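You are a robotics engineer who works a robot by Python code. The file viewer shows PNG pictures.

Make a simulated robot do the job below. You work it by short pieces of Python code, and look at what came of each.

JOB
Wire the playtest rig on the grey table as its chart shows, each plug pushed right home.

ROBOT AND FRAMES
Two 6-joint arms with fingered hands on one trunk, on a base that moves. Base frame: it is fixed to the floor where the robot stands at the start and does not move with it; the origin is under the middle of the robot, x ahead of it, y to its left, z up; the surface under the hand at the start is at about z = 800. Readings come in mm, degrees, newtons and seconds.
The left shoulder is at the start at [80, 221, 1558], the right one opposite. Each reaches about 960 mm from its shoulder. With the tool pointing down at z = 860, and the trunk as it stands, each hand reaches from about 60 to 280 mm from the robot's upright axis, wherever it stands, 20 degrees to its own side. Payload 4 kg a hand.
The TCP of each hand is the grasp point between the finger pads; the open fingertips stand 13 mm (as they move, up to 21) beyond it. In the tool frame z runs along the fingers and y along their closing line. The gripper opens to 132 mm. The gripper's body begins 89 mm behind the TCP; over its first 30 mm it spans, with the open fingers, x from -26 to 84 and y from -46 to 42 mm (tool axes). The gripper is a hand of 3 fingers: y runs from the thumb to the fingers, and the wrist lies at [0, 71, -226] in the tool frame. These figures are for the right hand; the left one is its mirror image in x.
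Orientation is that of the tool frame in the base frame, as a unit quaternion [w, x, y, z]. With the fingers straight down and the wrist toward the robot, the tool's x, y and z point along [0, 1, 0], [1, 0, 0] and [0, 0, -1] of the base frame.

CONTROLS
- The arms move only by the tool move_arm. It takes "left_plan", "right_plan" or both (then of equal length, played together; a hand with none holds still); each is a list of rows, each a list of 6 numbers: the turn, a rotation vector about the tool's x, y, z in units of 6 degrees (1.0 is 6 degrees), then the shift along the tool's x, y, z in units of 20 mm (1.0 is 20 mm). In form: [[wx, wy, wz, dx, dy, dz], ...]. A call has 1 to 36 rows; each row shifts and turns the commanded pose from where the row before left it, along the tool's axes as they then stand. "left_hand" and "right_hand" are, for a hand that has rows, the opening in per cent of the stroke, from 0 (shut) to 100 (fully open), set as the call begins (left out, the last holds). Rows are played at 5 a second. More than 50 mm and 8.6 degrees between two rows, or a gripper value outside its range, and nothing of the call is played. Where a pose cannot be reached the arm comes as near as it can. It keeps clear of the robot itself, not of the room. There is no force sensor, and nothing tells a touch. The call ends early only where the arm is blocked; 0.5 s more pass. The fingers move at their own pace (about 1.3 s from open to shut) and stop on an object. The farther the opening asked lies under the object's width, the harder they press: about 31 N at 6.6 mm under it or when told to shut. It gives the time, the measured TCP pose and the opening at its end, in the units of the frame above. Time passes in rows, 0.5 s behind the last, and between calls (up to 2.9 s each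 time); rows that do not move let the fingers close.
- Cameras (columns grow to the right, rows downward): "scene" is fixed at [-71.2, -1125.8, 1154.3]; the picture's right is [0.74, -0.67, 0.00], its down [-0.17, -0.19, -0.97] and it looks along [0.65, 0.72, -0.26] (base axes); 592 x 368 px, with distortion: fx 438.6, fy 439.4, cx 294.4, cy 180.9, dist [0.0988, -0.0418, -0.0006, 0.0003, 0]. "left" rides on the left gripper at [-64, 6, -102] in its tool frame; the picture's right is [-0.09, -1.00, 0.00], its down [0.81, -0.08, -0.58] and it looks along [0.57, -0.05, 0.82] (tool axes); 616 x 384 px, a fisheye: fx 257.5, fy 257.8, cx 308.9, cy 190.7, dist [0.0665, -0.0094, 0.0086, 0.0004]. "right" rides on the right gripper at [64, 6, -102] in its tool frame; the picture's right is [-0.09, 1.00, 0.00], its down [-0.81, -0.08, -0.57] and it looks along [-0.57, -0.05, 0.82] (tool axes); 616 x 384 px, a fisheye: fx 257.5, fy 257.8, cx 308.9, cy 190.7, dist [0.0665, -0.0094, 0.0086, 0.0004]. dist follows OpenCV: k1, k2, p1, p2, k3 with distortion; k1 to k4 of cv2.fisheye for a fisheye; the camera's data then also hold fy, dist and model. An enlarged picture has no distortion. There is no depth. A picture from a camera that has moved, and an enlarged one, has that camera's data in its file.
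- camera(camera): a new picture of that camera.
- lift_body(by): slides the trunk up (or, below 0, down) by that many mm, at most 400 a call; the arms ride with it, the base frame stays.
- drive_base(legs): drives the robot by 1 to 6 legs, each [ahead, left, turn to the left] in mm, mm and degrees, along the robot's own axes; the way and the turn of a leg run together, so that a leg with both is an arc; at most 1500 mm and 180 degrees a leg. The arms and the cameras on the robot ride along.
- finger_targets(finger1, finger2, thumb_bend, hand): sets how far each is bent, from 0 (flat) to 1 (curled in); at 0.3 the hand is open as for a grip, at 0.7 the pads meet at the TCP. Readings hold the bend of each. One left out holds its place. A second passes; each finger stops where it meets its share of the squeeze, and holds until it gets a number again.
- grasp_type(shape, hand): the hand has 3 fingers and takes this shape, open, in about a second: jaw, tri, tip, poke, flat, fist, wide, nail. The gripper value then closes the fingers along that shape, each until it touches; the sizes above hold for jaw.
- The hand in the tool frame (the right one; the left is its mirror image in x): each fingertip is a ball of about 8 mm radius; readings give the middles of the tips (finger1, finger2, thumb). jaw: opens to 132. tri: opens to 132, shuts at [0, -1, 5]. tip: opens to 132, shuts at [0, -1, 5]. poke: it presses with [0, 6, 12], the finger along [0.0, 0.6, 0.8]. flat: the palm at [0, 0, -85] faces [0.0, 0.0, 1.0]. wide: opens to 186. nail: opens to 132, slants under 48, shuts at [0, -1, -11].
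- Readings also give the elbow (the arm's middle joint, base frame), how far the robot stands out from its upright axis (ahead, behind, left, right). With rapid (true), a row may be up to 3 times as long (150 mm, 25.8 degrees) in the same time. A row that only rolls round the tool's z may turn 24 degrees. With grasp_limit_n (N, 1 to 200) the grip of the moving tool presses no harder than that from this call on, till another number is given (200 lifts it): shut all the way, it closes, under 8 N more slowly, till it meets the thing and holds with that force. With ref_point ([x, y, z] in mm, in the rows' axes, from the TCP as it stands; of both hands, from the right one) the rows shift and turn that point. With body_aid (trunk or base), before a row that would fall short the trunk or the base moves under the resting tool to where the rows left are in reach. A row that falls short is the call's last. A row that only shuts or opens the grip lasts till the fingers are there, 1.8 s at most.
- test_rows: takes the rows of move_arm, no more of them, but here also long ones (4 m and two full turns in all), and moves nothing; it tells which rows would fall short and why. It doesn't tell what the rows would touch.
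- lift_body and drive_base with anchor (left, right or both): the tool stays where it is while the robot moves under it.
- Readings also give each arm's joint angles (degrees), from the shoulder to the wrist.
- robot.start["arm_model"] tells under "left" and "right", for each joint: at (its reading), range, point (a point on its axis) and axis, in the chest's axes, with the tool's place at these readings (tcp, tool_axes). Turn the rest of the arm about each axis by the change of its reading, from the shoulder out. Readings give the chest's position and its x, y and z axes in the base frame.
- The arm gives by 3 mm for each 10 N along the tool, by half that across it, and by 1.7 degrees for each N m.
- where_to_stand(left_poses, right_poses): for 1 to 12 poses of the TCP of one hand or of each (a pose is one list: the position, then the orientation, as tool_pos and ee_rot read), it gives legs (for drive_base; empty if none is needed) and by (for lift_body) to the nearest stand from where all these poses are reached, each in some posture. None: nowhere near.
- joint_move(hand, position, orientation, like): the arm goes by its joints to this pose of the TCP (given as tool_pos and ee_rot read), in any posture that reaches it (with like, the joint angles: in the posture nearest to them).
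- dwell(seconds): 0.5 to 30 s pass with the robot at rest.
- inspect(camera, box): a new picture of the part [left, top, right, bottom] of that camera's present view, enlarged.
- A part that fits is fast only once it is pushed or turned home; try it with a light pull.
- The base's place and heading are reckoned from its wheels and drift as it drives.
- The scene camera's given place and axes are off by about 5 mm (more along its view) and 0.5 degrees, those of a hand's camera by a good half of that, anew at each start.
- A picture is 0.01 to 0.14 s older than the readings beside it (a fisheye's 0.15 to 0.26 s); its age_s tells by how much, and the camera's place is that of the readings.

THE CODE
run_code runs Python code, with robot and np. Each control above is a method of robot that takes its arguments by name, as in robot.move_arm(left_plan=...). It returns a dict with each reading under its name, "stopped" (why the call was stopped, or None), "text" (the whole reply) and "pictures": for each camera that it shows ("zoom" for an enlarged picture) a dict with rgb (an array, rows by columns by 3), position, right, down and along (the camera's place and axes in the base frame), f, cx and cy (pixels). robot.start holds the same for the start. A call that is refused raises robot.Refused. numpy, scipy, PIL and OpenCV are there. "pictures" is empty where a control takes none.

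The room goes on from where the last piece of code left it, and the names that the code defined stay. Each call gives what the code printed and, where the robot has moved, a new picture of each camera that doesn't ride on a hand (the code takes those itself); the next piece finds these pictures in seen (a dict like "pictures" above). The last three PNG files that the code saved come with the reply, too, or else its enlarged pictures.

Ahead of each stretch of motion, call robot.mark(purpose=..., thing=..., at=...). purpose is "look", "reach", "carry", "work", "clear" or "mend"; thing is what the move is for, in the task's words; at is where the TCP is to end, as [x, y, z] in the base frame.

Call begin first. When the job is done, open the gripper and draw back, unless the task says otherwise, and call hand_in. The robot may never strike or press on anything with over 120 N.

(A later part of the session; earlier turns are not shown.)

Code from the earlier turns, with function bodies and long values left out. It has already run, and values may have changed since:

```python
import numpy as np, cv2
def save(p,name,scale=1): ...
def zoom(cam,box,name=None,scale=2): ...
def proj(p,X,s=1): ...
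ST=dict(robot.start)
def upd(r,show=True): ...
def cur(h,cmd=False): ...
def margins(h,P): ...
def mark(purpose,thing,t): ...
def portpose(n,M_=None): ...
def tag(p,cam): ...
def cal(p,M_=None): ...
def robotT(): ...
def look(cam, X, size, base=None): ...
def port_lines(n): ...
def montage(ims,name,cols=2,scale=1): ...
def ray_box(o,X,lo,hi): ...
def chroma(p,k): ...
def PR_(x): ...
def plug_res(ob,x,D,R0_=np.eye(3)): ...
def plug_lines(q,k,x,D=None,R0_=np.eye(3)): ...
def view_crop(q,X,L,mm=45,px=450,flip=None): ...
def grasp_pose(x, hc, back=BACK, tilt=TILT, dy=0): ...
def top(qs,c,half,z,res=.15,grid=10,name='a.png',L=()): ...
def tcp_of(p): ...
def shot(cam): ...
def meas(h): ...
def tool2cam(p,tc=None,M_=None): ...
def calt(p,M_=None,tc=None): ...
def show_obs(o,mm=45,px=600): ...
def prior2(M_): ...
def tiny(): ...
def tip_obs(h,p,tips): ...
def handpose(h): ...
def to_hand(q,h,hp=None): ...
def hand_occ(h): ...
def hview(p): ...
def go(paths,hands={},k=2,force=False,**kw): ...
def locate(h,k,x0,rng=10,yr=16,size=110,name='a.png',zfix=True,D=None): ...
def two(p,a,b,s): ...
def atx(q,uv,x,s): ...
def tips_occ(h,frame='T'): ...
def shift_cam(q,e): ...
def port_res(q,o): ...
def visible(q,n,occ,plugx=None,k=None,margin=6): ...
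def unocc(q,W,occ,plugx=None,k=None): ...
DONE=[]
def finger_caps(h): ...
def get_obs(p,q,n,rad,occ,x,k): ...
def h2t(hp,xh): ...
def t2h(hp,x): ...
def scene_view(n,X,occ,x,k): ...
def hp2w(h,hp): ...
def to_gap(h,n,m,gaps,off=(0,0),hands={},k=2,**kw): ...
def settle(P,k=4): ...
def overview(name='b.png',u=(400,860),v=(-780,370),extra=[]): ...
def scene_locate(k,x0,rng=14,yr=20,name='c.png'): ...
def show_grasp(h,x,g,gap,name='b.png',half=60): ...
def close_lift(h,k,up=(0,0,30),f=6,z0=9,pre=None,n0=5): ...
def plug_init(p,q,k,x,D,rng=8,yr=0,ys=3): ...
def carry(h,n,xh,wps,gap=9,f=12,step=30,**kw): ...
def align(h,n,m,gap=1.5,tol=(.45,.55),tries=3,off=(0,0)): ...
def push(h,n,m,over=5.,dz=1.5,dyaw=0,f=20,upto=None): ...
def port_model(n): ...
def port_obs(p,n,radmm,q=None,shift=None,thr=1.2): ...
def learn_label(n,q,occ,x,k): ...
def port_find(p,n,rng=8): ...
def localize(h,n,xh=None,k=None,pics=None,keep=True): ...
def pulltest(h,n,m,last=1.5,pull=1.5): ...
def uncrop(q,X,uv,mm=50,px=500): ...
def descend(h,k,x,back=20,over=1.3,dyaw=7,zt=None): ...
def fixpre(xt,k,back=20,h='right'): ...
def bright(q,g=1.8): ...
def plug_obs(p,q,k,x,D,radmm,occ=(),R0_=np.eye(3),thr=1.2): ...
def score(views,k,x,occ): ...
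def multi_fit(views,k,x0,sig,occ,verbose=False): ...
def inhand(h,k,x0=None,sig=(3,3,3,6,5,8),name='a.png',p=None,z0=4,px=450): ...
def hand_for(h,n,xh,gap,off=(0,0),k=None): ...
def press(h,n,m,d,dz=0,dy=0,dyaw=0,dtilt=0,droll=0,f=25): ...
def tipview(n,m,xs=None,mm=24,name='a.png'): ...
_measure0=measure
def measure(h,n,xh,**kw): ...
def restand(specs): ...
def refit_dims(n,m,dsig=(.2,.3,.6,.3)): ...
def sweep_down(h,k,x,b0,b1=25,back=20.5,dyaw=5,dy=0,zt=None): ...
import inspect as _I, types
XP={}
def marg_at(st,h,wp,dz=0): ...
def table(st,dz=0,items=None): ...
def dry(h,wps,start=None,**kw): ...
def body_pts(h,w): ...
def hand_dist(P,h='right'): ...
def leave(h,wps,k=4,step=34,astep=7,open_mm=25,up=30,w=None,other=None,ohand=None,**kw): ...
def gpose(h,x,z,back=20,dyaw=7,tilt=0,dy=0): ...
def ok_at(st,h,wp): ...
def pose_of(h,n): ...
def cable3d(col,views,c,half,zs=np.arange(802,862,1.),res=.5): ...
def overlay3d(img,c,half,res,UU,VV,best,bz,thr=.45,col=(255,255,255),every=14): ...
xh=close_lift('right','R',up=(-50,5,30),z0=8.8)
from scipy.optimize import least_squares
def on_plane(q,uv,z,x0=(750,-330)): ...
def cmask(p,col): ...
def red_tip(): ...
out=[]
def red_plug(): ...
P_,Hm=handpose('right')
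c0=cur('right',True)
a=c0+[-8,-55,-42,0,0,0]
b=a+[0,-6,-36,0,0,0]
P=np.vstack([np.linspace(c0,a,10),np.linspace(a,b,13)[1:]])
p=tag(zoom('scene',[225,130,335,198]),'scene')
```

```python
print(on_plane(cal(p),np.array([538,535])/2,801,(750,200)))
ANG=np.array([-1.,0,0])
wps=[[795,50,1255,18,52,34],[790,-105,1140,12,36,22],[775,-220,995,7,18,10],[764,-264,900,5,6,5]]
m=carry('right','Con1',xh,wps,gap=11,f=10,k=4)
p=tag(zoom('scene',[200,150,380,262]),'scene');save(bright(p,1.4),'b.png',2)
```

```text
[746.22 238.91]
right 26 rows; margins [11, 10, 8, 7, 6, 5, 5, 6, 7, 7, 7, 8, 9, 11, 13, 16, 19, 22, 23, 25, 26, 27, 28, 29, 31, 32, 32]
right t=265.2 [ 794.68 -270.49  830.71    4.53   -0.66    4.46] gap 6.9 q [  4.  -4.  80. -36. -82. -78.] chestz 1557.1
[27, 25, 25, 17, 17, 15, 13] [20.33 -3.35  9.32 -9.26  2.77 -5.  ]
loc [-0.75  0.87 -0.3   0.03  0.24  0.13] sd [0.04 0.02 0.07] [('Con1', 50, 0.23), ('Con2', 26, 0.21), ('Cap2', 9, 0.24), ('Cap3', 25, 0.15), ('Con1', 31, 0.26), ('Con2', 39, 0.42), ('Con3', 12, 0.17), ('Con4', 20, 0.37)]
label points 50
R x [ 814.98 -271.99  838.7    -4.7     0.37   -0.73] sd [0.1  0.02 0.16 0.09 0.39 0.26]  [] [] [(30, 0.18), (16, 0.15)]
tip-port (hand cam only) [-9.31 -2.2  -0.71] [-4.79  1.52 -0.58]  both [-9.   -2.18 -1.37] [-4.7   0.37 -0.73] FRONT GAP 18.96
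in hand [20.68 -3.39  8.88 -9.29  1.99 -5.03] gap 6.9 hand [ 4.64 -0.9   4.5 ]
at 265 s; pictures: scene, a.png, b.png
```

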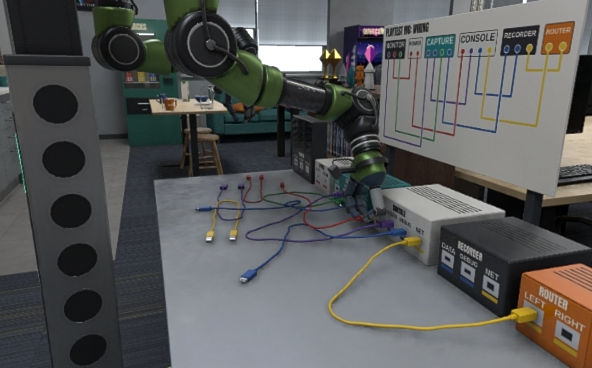

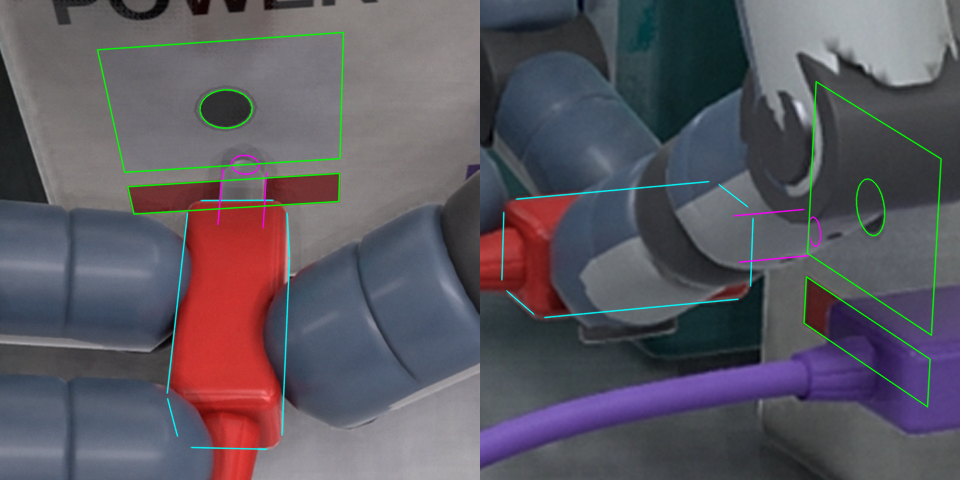

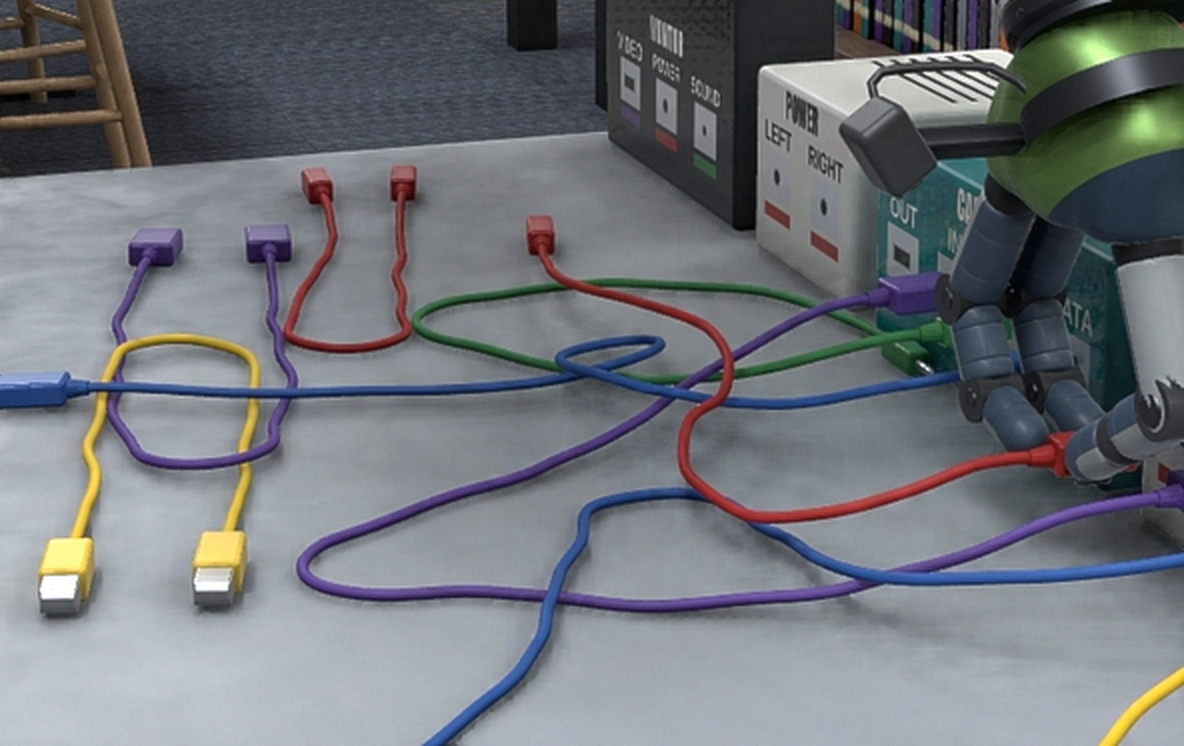

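```python
ANG=np.array([-1.5,0,-1.5]); m,ok=align('right','Con1',m,tol=(.5,.8),tries=2); print(ok,cur('right'))
```

```text
right t=266.5 [ 799.9  -267.62  831.92    8.02   -1.28    3.37] gap 6.9 q [  3.  -3.  79. -37. -81. -80.] chestz 1557.1
loc [-0.04  0.08 -0.06  0.03  0.18  0.18] sd [0.04 0.02 0.05] [('Con1', 92, 0.14), ('Con2', 7, 0.2), ('Cap2', 6, 0.26), ('Cap3', 10, 0.16), ('Con1', 66, 0.27), ('Con2', 15, 0.14), ('Con3', 31, 0.17), ('Con4', 15, 0.2)]
R x [ 821.56 -268.09  839.09   -0.62   -3.36    1.42] sd [0.29 0.03 0.46 0.14 1.37 0.28]  [] [] [(31, 0.32), (1, 0.34)]
tip-port (hand cam only) [-2.89  2.42 -1.19] [-0.49 -3.83  1.87]  both [-2.39  2.41 -1.63] [-0.62 -3.36  1.42] FRONT GAP 12.37
in hand [21.22 -3.19  7.96 -8.98 -1.38 -1.74] gap 6.9 hand [ 8.18 -1.46  3.42]
right t=267.6 [ 802.98 -270.89  830.86    7.54    1.55    0.  ] gap 6.9 q [  1.  -4.  79. -40. -81. -76.] chestz 1557.0
loc [-0.65  1.09  0.62  0.09  0.17  0.09] sd [0.05 0.02 0.05] [('Con1', 65, 0.12), ('Con2', 7, 0.29), ('Cap3', 18, 0.18), ('Con1', 56, 0.24), ('Con2', 21, 0.45), ('Con3', 21, 0.13), ('Con4', 13, 0.11)]
R x [ 823.16 -270.27  840.17   -1.02   -2.07   -3.37] sd [0.27 0.05 0.33 0.13 0.69 0.46]  [] [] [(30, 0.19), (2, 0.2)]
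tip-port (hand cam only) [-1.22  0.26  0.56] [-1.14 -0.54 -0.84]  both [-0.79  0.16 -0.32] [-1.02 -2.07 -3.37] FRONT GAP 10.78
in hand [20.8  -3.22  8.18 -8.67 -3.43 -3.69] gap 6.9 hand [7.64 1.39 0.11]
True [ 802.98 -270.89  830.86    7.54    1.55    0.  ]
at 268 s; pictures: scene, a.png
```

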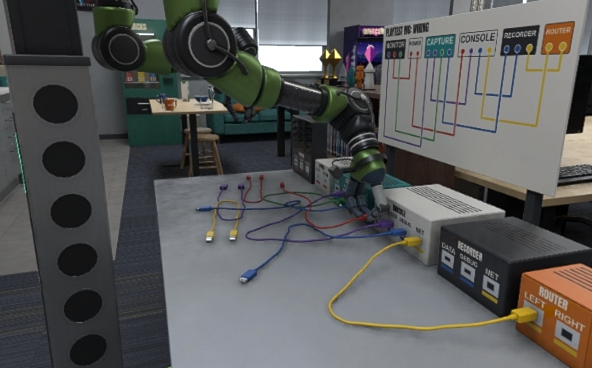

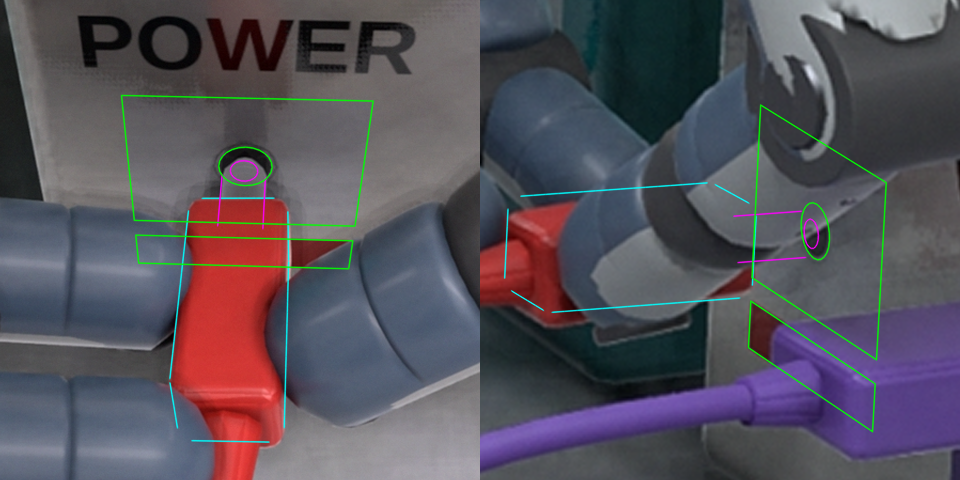

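```python
xa=h2t(m['hp'],np.array([20.4,-3.35,9.1,-9.2,2.3,-5.0]));ims=[]
for xx in (m['x'],xa):
    ims.append(view_crop(bright(m['qs'],1.7),m['x'][:3]-[12,0,0],plug_lines(m['qs'],'R',xx)+port_lines('Con1'),56,600))
for xx in (m['x'],xa):
    ims.append(view_crop(bright(m['q1'],1.7),m['x'][:3]-[10,0,0],plug_lines(m['q1'],'R',xx)+port_lines('Con1'),56,600))
montage(ims,'a.png',2);c,Rb=portpose('Con1');print(xa,Rb.T@(xa[:3]+PR_(xa)[:,0]*10-c))
```

```text
[ 822.76 -270.46  841.08   -1.58    3.65   -4.67] [-1.21 -0.12  1.58]
at 268 s; pictures: a.png
```

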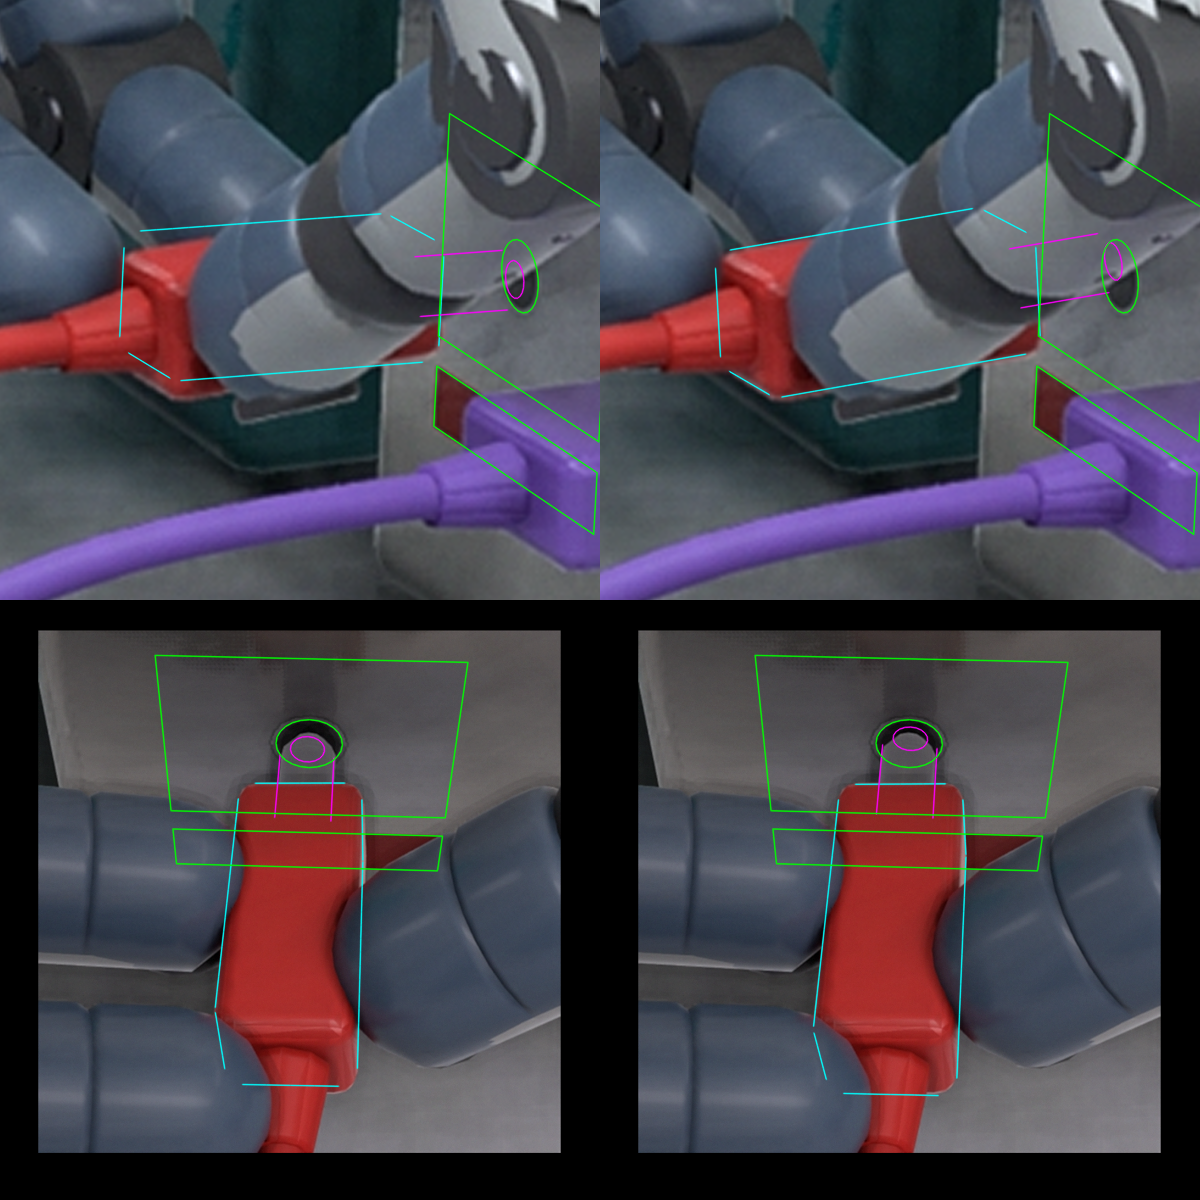

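```python
src=_I.getsource(_measure0).replace('def measure(','def _measure0(')
src=src.replace("    xh=multi_fit([(p1,hview(p1))],k,xh,np.array([3,3,3,6,5,8.]),hand_occ(h))\n","    xh=multi_fit([(p1,hview(p1))],k,xh,np.array([3,3,3,6,5,8.]),hand_occ(h)) if not KEEP else _fit0([(p1,hview(p1))],k,xh,np.array([1.5,1.5,.3,3,.5,1.]),occ=hand_occ(h),rads=(1.5,.9,.5),verbose=False)[0]\n")
src=src.replace("rads=(.9,.5))","rads=(1.4,.9,.5) if KEEP else (.9,.5))");exec(src);KEEP=True
m=measure('right','Con1',np.array([20.4,-3.35,9.1,-9.2,2.3,-5.0]))
```

```text
loc [-0.67  1.14  0.68  0.09  0.13  0.08] sd [0.05 0.02 0.05] [('Con1', 70, 0.12), ('Con2', 8, 0.3), ('Cap3', 18, 0.11), ('Con1', 55, 0.21), ('Con2', 21, 0.25), ('Con3', 27, 0.15), ('Con4', 19, 0.18)]
R x [ 823.63 -270.12  840.19   -1.38    2.32   -2.04] sd [0.16 0.03 0.23 0.09 0.54 0.25]  [] [] [(31, 0.35), (16, 0.13)]
tip-port (hand cam only) [-0.97  0.37  1.55] [-1.14  3.78 -2.26]  both [-0.32  0.25  0.46] [-1.38  2.32 -2.04] FRONT GAP 10.31
in hand [21.3  -3.18  8.11 -9.    0.93 -2.37] gap 6.9 hand [7.62 1.43 0.11]
at 268 s; pictures: a.png
```

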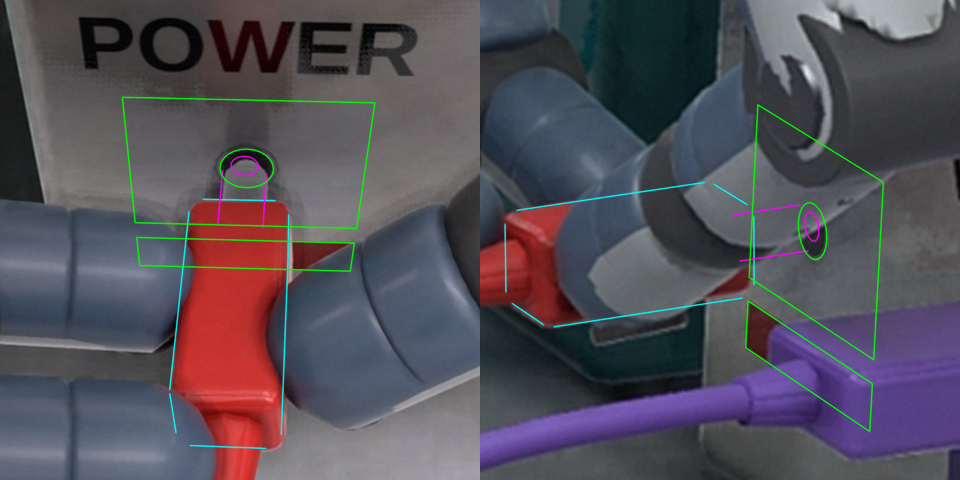

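```python
m['rel'][2]=.8
m=push('right','Con1',m,over=7,dz=1.5,dyaw=-1,f=18)
```

```text
right t=269.7 [ 813.34 -271.12  830.65    6.66    1.47    0.22] gap 6.0 q [  2.  -2.  77. -40. -81. -76.] chestz 1557.4
loc [ 0.12  0.59 -0.03 -0.02 -0.01  0.08] sd [0.04 0.01 0.04] [('Con1', 58, 0.11), ('Cap3', 41, 0.08), ('Con1', 55, 0.16), ('Con3', 59, 0.16), ('Con4', 19, 0.06)]
R x [ 833.39 -270.51  840.16   -1.09    2.91   -9.1 ] sd [0.17 0.02 0.23 0.08 0.51 0.24]  [] [] [(32, 0.18), (14, 0.22)]
tip-port (hand cam only) [10.12  0.26 -0.37] [-1.04  2.2  -3.71]  both [ 9.44 -0.12  0.54] [-1.09  2.91 -9.1 ] FRONT GAP 0.54
in hand [20.03 -2.28  9.04 -7.82  1.48 -9.5 ] gap 6.0 hand [6.75 1.47 0.19]
>>> gap with the plug on the port axis 0.54 [-1.09  2.72 -9.19]
deflection [-6.16 -0.59 -1.8   0.12  0.05  0.09]
at 270 s; pictures: scene, a.png
```

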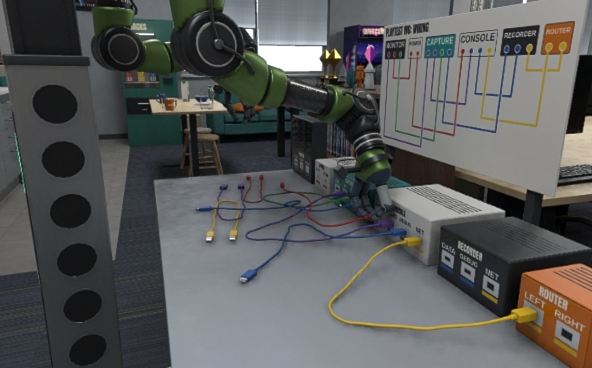

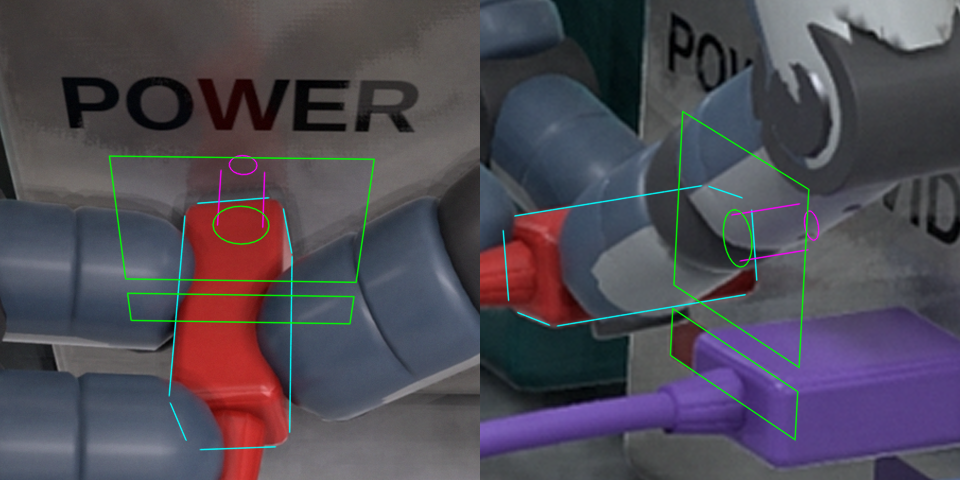

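```python
m=press('right','Con1',m,2.5,dz=.3,dtilt=-.7,f=20)
```

```text
right t=270.8 [ 814.47 -271.85  829.75    6.74    0.43    0.32] gap 6.3 q [  2.  -1.  76. -40. -81. -76.] chestz 1557.4
loc [-0.88  1.05  1.18 -0.01 -0.09  0.07] sd [0.04 0.02 0.04] [('Con1', 57, 0.13), ('Cap3', 40, 0.09), ('Con1', 48, 0.21), ('Con3', 52, 0.14), ('Con4', 18, 0.13)]
R x [ 833.66 -270.56  840.11   -0.7     1.45   -9.54] sd [0.08 0.02 0.1  0.08 0.28 0.24]  [] [] [(30, 0.19), (22, 0.3)]
tip-port (hand cam only) [ 9.68 -0.1   0.37] [-0.71  1.8  -9.59]  both [ 9.72 -0.1   0.23] [-0.7   1.45 -9.54] FRONT GAP 0.28
in hand [20.03 -2.09  9.01 -7.5   0.98 -9.91] gap 6.3 hand [6.81 0.52 0.3 ]
>>> gap with the plug on the port axis 0.33 [-0.7   1.08 -9.46]
deflection [-8.52 -0.86 -1.79  0.18 -0.21  0.2 ]
at 271 s; pictures: scene, a.png
```

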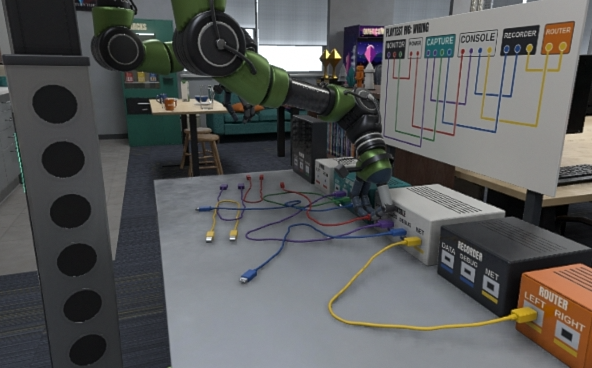

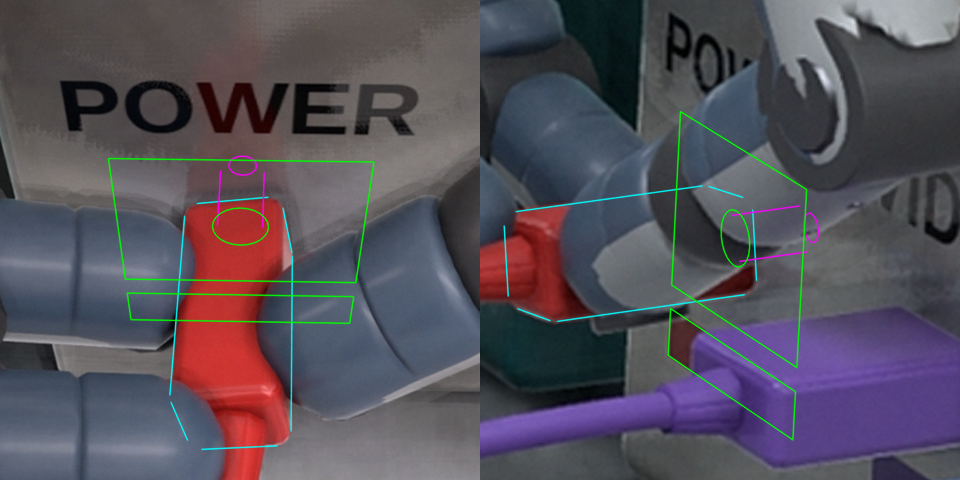

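```python
m=pulltest('right','Con1',m,last=1.0,pull=1.5)
ps=overview()
ims=[]
for n,x0 in dict(B1b=(480,0,160),B2b=(510,-395,-135),R2a=(735,180,80)).items():
    p=look('scene',np.array([x0[0]+8,x0[1],806.]),50);ims.append(np.ascontiguousarray(bright(p,1.3)['rgb']))
montage(ims,'c.png',2)
```

```text
right t=272.8 [ 813.59 -272.03  831.47    6.78    0.89    0.37] gap 6.4 q [  2.  -2.  77. -40. -81. -76.] chestz 1556.9
loc [-0.65  1.2  -0.58  0.04 -0.03  0.06] sd [0.04 0.02 0.04] [('Con1', 56, 0.1), ('Cap3', 45, 0.09), ('Con1', 52, 0.23), ('Con3', 50, 0.16), ('Con4', 12, 0.1)]
R x [ 833.72 -270.63  840.11   -0.04    1.84   -9.41] sd [0.08 0.02 0.1  0.09 0.28 0.27]  [] [] [(29, 0.18), (22, 0.28)]
tip-port (hand cam only) [ 9.62 -0.06  0.48] [-0.05  1.92 -9.26]  both [ 9.77 -0.06  0.3 ] [-0.04  1.84 -9.41] FRONT GAP 0.22
in hand [20.8  -2.21  8.9  -6.86  0.97 -9.92] gap 6.4 hand [6.84 0.92 0.41]
>>> gap with the plug on the port axis 0.24 [-0.06  1.67 -9.35]
deflection [ 0.84 -0.02 -0.04  0.21  0.2   0.3 ]
at 273 s; pictures: scene, a.png, b.png, c.png
```

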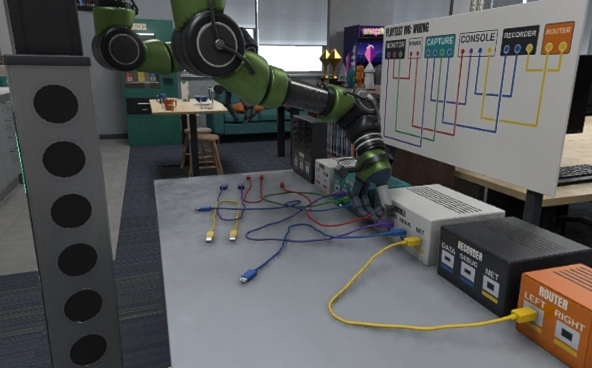

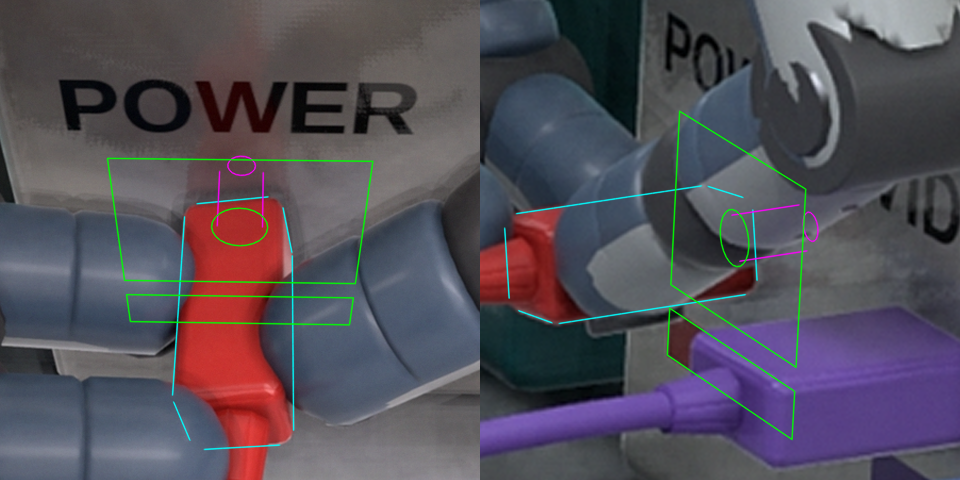

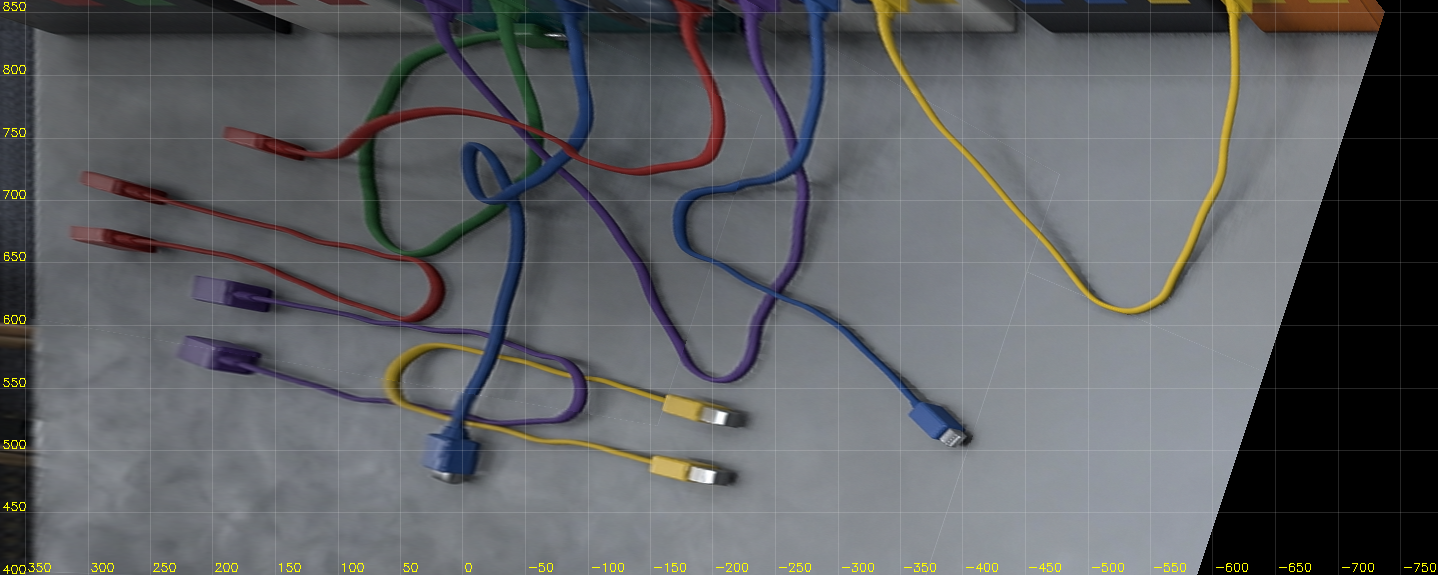

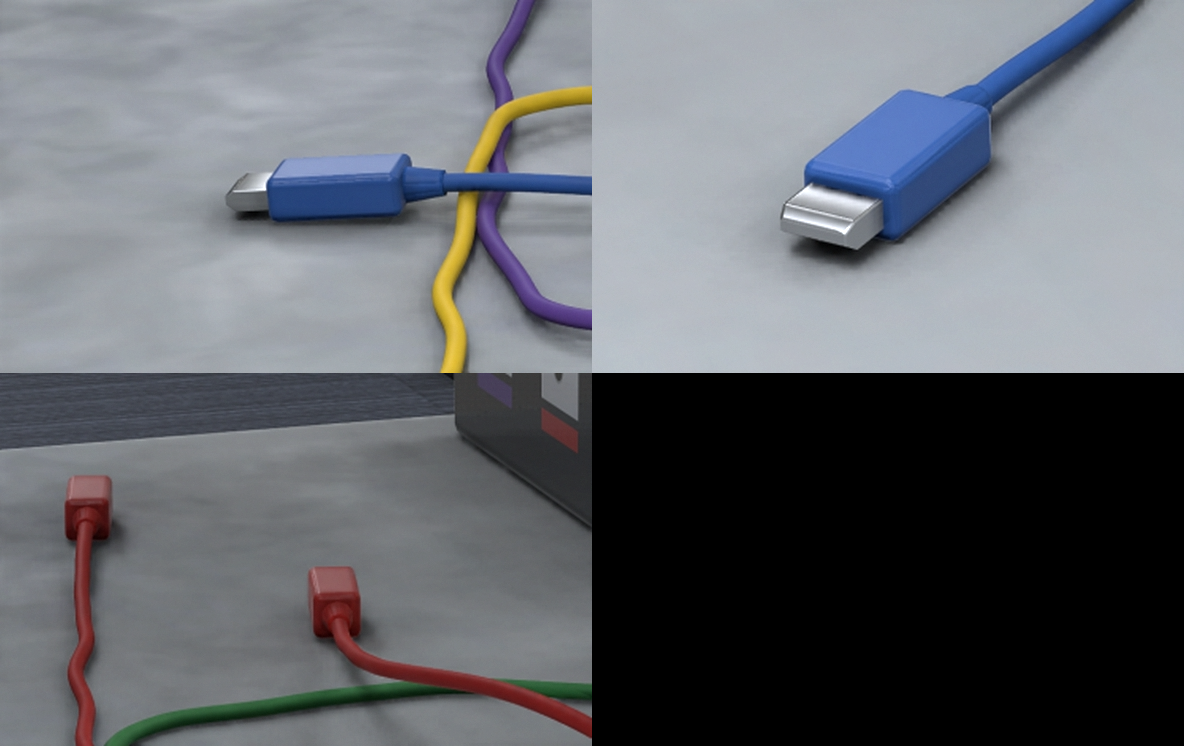

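```python
DONE.append('Con1');ANG=np.zeros(3);KEEP=False
XP['B2b']=scene_locate('B',(513,-385,-135),name='a.png');XP['B1b']=scene_locate('B',(478,3,163),name='b.png');XP['R2a']=scene_locate('R',(748,165,80),name='c.png')
for z in (797,812,826,850):
    g=gpose('right',XP['B2b'],z,19,3);print(z,g,margins('right',[g])[0],ok_at(robotT(),'right',g))
g=gpose('right',XP['B2b'],826,19,3);print(dry('right',[[700,-400,880,-50,0,2],[580,-430,850,-110,0,2],g]))
```

```text
B x [ 512.07 -394.38  805.43 -133.63    0.23    2.72] sd [0.19 0.59 0.29 0.42 0.36 0.51]  [] [] [(49, 0.25)]
B x [482.96   2.56 805.57 162.67  -1.74   1.23] sd [0.15 0.94 0.3  1.36 0.5  0.64]  [] [] [(40, 0.21)]
R x [744.84 158.7  806.48  76.08   0.02  -0.91] sd [0.35 1.13 0.29 0.34 0.91 0.64]  [] [] [(48, 0.08)]
797 [ 525.18 -380.63  797.   -130.63    0.      2.3 ] (array([  65.05,  -23.49,   90.32,   -6.62, -104.11,  -10.19]), np.float64(10.893565040729499), np.float64(559.9082669938806)) ok
812 [ 525.18 -380.63  812.   -130.63    0.      2.3 ] (array([  65.06,  -24.59,   93.82,   -6.7 , -106.5 ,  -10.49]), np.float64(8.499525228898989), np.float64(545.7851191533359)) ok
826 [ 525.18 -380.63  826.   -130.63    0.      2.3 ] (array([  65.07,  -25.52,   96.97,   -6.79, -108.7 ,  -10.77]), np.float64(6.297734810619616), np.float64(532.6467728929458)) ok
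850 [ 525.18 -380.63  850.   -130.63    0.      2.3 ] (array([  65.08,  -26.94,  102.14,   -6.97, -112.43,  -11.26]), np.float64(2.573561611339372), np.float64(510.23053282213317)) BADb
every row is in reach
right fingertips at the last pose, as now bent (base frame): [[344.0, -569.0, 837.0], [322.0, -580.0, 835.0], [324.0, -555.0, 838.0]]
at 273 s; pictures: scene, a.png, b.png, c.png
```

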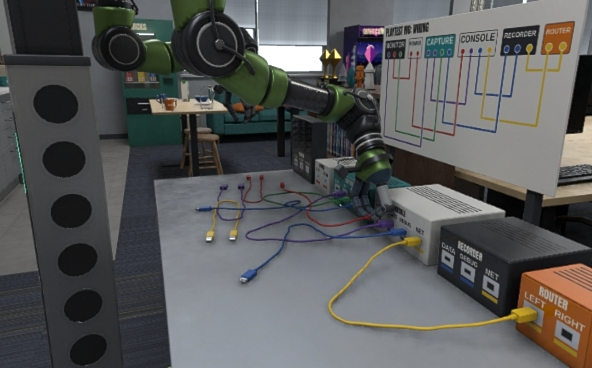

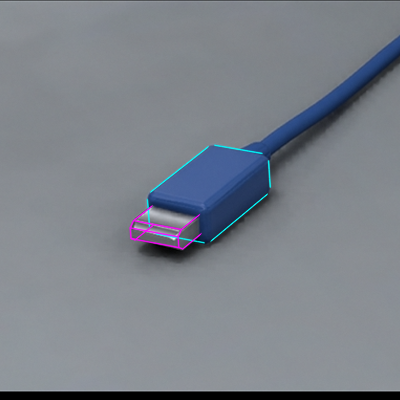

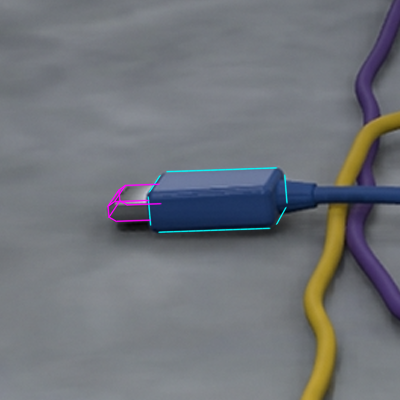

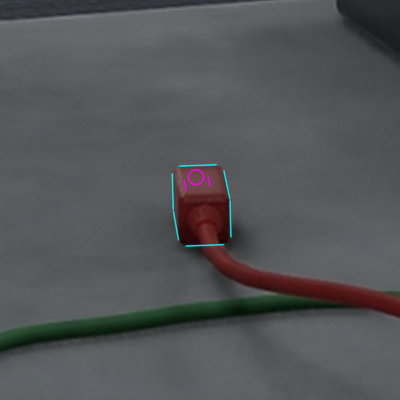

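```python
g=gpose('right',XP['B2b'],826,18.7,3.5)
mark('clear','red plug in Console',cur('right')+[-16,0,40,0,0,0]);mark('reach','blue plug',g)
leave('right',[[700,-380,880,-50,0,2],[580,-415,848,-110,0,2],g],open_mm=26,w=11.7)
x,im=locate('right','B',XP['B2b'],6,8);show_grasp('right',x,gpose('right',x,800,18.7,3.5),26)
```

```text
right 23 rows; margins [33, 30, 26, 23, 21, 18, 16, 14, 12, 10, 8, 6, 5, 4, 4, 4, 4, 4, 4, 4, 4, 4, 6, 6]
right t=280.1 [ 523.94 -379.24  824.48 -130.12    0.03    2.24] gap 24.9 q [  66.  -25.   96.   -8. -108.  -12.] chestz 1557.0
B x [ 511.81 -393.55  805.47 -134.15   -1.09    0.48] sd [0.06 0.06 0.12 0.08 0.43 0.39]  [] [] [(67, 0.1)]
at 280 s; pictures: scene, a.png, b.png
```

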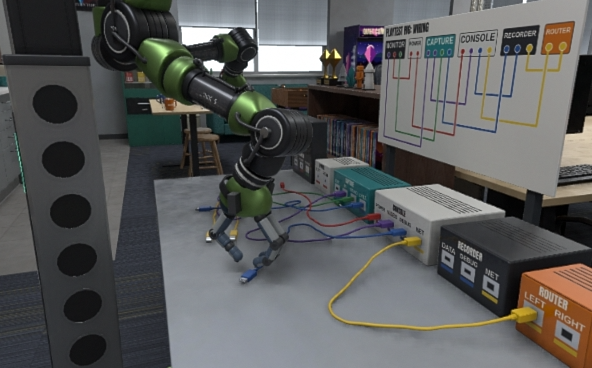

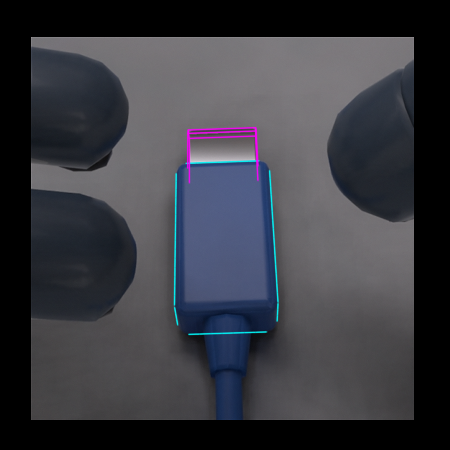

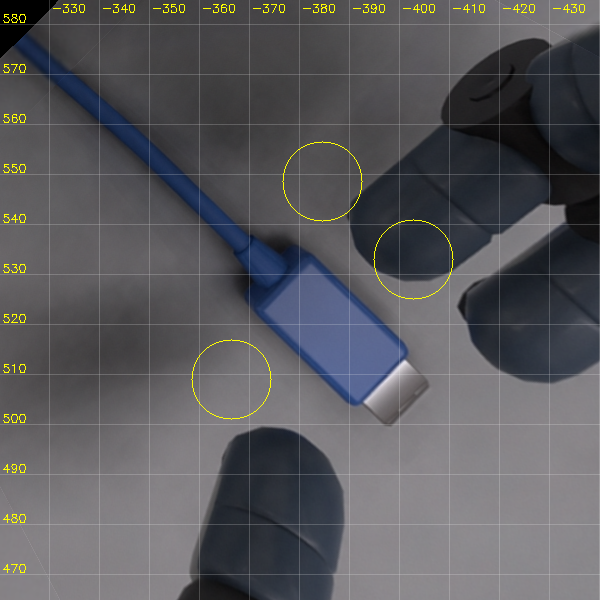

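```python
xt=descend('right','B',x,18.7,over=1.0,dyaw=3.5);print(xt,fixpre(xt,'B',18.7))
```

```text
right 4 rows; margins [7, 7, 9, 10, 10]
right t=282.1 [ 524.74 -379.63  798.82 -130.62   -0.03    2.13] gap 26.0 q [  67.  -23.   90.   -8. -104.  -12.] chestz 1557.9
[68] [18.18 -0.59  7.12 -3.64 -1.33 -2.05]
table in hand 2.1666407381578336 [[11.5, 20.7, -11.4], [-12.0, 21.3, -9.5], [-0.4, -21.9, -11.6]]
[18.18 -0.59  7.12 -3.64 -1.33 -2.05] None
at 282 s; pictures: scene, c.png
```

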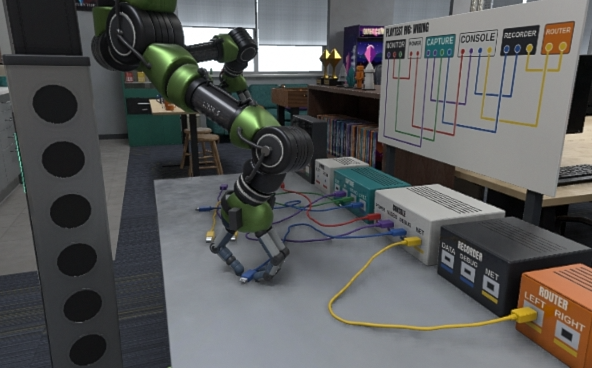

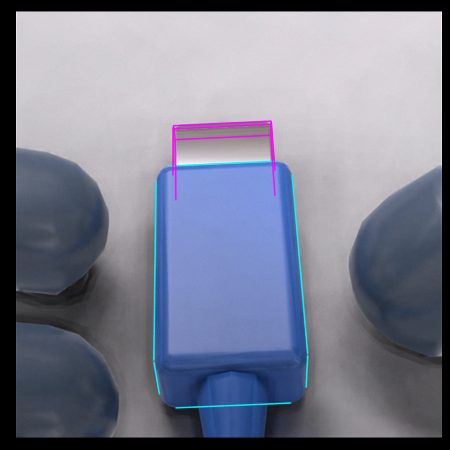

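```python
xh=close_lift('right','B',up=(14,-8,30),z0=7.6,pre=(-1.0,0,-.6));print(xh,ST['right_finger_gap'])
```

```text
right t=285.5 [ 539.55 -389.05  826.25 -130.56    0.01    2.43] gap 13.3 q [  64.  -23.   95.   -6. -109.  -10.] chestz 1558.5
[[11.9, 13.6, -10.6], [-12.1, 13.7, -11.3], [0.2, -17.2, -13.8]]
[39] [19.09 -1.53  7.83 -3.09 -0.07 -2.29]
[19.09 -1.53  7.83 -3.09 -0.07 -2.29] 13.3
at 285 s; pictures: scene, a.png
```

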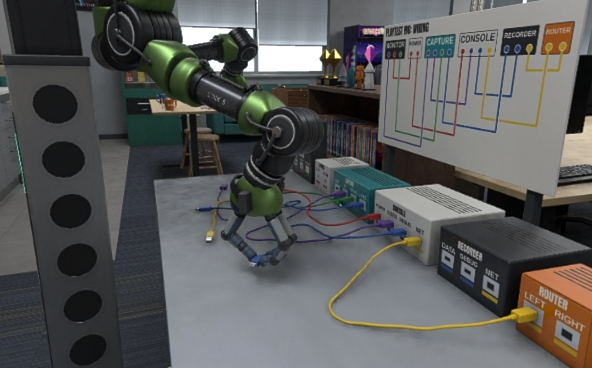

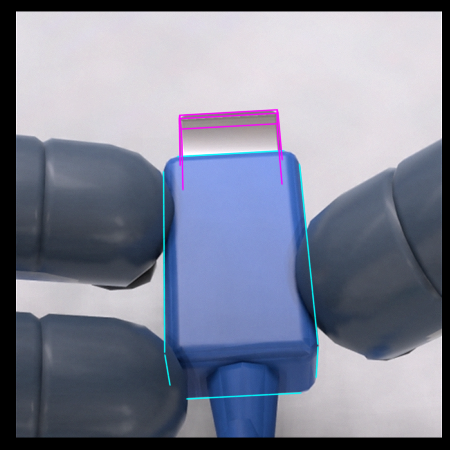

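```python
ANG=np.array([1.,0,0])
m=carry('right','Rec2',xh,[[620,-465,865,-85,0,2],[715,-532,875,-20,0,2]],gap=11,f=10,k=4)
```

```text
right 24 rows; margins [6, 5, 4, 4, 4, 4, 4, 5, 7, 9, 12, 15, 18, 21, 25, 28, 32, 36, 39, 43, 48, 53, 58, 58, 56]
right t=291.1 [ 797.98 -541.41  830.71    4.04    0.34    2.53] gap 12.6 q [  46.    5.   70.  -36.  -56. -110.] chestz 1559.0
[35] [19.13 -1.43  7.82 -4.35 -1.32 -4.41]
loc [-1.11  1.34  0.54 -0.08  0.1   0.08] sd [0.05 0.03 0.06] [('Rec1', 10, 0.68), ('Rec2', 49, 0.11), ('Rec3', 10, 0.35), ('Con4', 34, 0.14), ('Rec1', 10, 0.08), ('Rec2', 56, 0.2), ('Rec3', 25, 0.08), ('Rou1', 21, 0.19)]
label points 50
B x [ 816.36 -540.59  838.88   -0.45    0.17   -3.6 ] sd [0.04 0.02 0.06 0.08 0.2  0.25]  [] [] [(38, 0.32), (27, 0.19)]
tip-port (hand cam only) [-9.48  1.87 -1.27] [-0.17 -1.27 -1.92]  both [-9.16  1.72 -1.22] [-0.45  0.17 -3.6 ] FRONT GAP 18.16
in hand [19.45 -1.57  7.61 -4.56  0.13 -6.07] gap 12.6 hand [4.12 0.23 2.46]
at 291 s; pictures: scene, a.png
```

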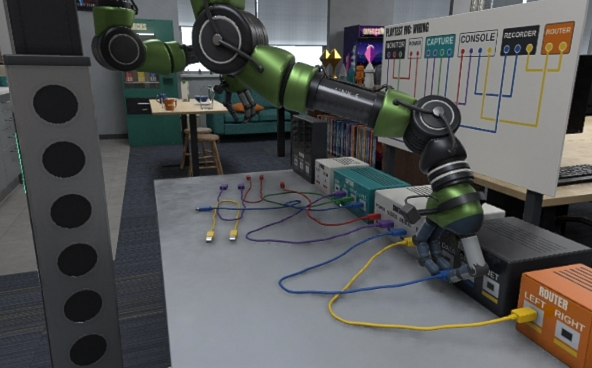

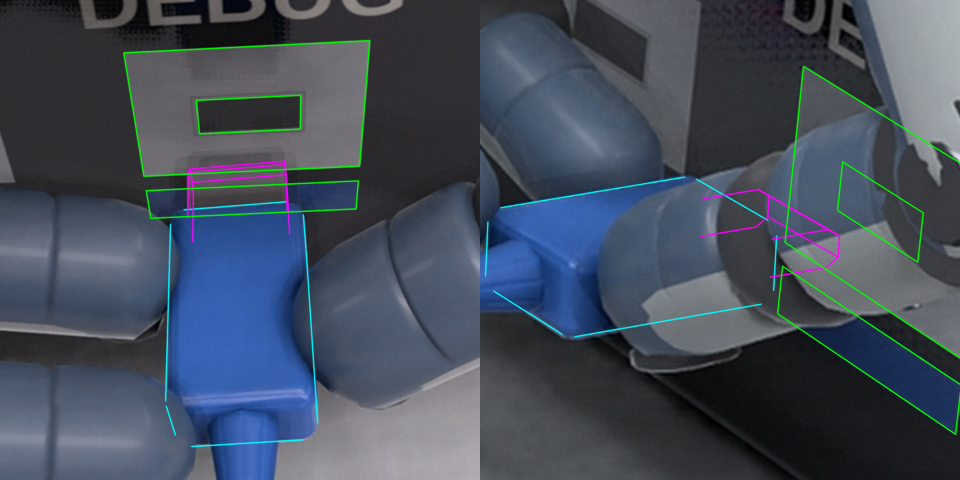

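```python
ANG=np.array([.7,0,-1.]); m,ok=align('right','Rec2',m,tol=(.7,.9),tries=2); print(ok,cur('right'))
```

```text
right t=292.4 [ 804.41 -544.5   830.75    5.44    0.16    5.08] gap 12.6 q [  47.    7.   68.  -32.  -56. -114.] chestz 1559.0
loc [ 0.62  1.59  1.36  0.03 -0.09  0.05] sd [0.05 0.01 0.05] [('Rec2', 79, 0.1), ('Con3', 12, 0.11), ('Con4', 47, 0.17), ('Rec2', 71, 0.12), ('Rec3', 9, 0.14), ('Rou1', 28, 0.33)]
B x [ 824.65 -543.21  839.58    1.03    0.11   -1.2 ] sd [0.04 0.03 0.07 0.09 0.2  0.28]  [] [] [(34, 0.42), (22, 0.14)]
tip-port (hand cam only) [-1.32 -0.52 -0.42] [ 1.4  -1.38  0.76]  both [-0.89 -0.68 -0.53] [ 1.03  0.11 -1.2 ] FRONT GAP 9.89
in hand [19.53 -1.51  7.57 -4.45  0.26 -6.3 ] gap 12.6 hand [5.5  0.25 5.1 ]
True [ 804.41 -544.5   830.75    5.44    0.16    5.08]
at 292 s; pictures: scene, a.png
```

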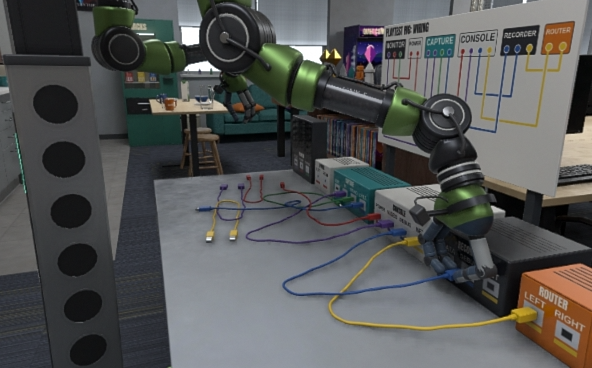

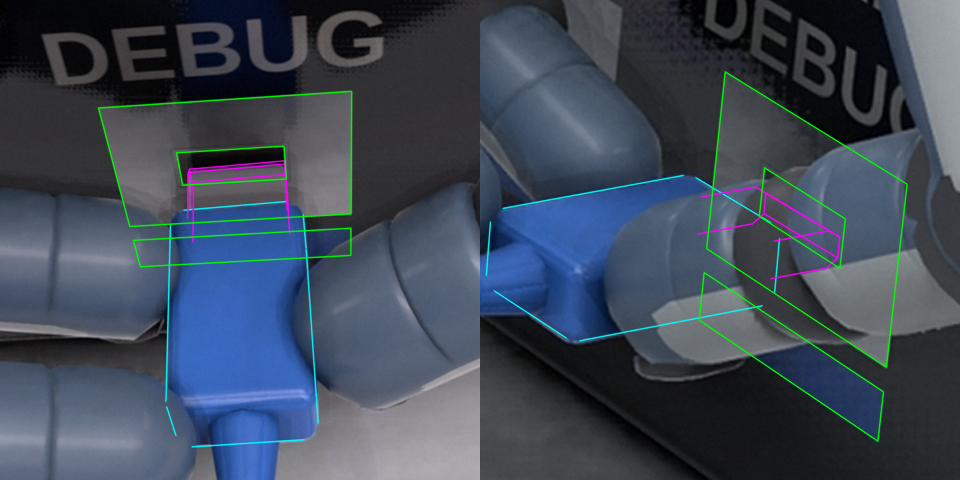

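```python
m=push('right','Rec2',m,over=7.5,dz=1.2,dyaw=.5,f=18)
```

```text
right t=294.5 [ 816.01 -542.08  834.17    5.81    0.35    5.19] gap 11.9 q [  46.    9.   66.  -33.  -56. -114.] chestz 1559.6
loc [-0.04  0.06 -1.09 -0.03 -0.07  0.17] sd [0.04 0.02 0.04] [('Rec2', 61, 0.12), ('Con4', 45, 0.18), ('Rec2', 56, 0.14), ('Rou1', 28, 0.16)]
B x [ 834.48 -542.44  840.11    0.54   -3.01   -1.74] sd [0.05 0.03 0.07 0.1  0.19 0.27]  [] [] [(33, 0.33), (27, 0.21)]
tip-port (hand cam only) [ 8.54  0.02 -0.32] [ 0.77 -4.1  -0.97]  both [ 8.94 -0.01 -0.5 ] [ 0.54 -3.01 -1.74] FRONT GAP 0.05
in hand [18.42 -1.68  7.08 -5.7  -2.93 -6.92] gap 11.9 hand [5.99 0.42 5.15]
>>> gap with the plug on the port axis 0.16 [ 0.62 -3.54 -1.41]
deflection [-6.45  0.31 -0.64 -0.    0.17  0.05]
at 295 s; pictures: scene, a.png
```

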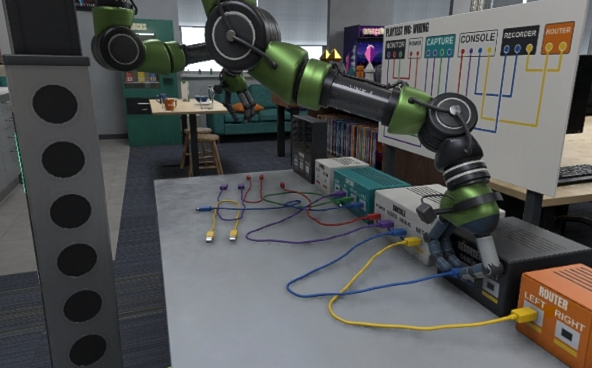

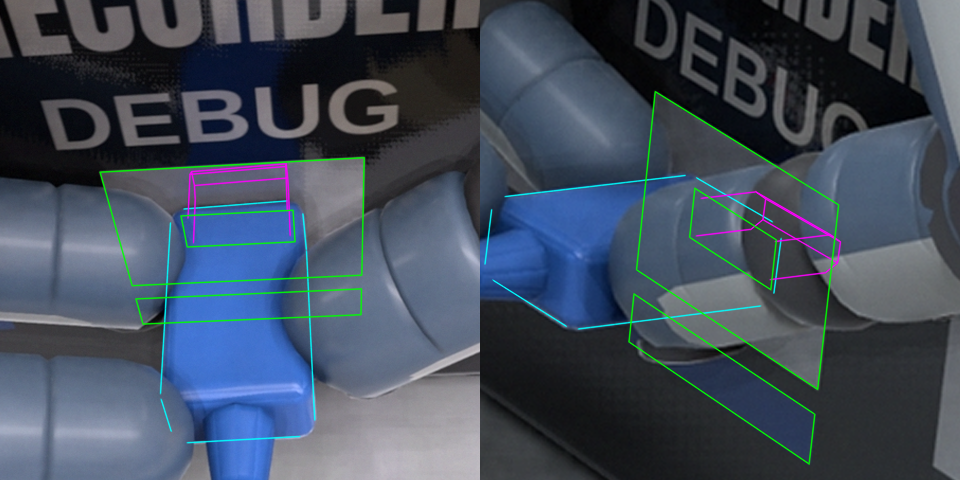

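```python
m=press('right','Rec2',m,1.8,dz=-1.2,dyaw=.5,f=20)
```

```text
right t=295.6 [ 816.11 -543.5   831.57    6.23   -0.01    5.41] gap 12.2 q [  46.    9.   65.  -33.  -56. -114.] chestz 1558.4
loc [ 0.07  1.47  0.67 -0.08 -0.11  0.15] sd [0.04 0.02 0.04] [('Rec2', 63, 0.12), ('Con3', 10, 0.03), ('Con4', 46, 0.18), ('Rec2', 57, 0.19), ('Rou1', 28, 0.16)]
B x [ 834.63 -542.48  839.97    0.46   -1.99   -1.77] sd [0.05 0.03 0.07 0.11 0.19 0.29]  [] [] [(29, 0.18), (31, 0.26)]
tip-port (hand cam only) [ 8.74 -0.03 -0.29] [ 0.7  -2.85 -1.51]  both [ 9.1  -0.06 -0.48] [ 0.46 -1.99 -1.77] FRONT GAP -0.10
in hand [18.28 -1.74  7.91 -6.08 -1.52 -7.07] gap 12.2 hand [6.39 0.09 5.32]
>>> gap with the plug on the port axis 0.11 [ 0.63 -2.52 -1.79]
deflection [-8.02  0.3  -0.29 -0.11 -0.16  0.21]
at 296 s; pictures: scene, a.png
```

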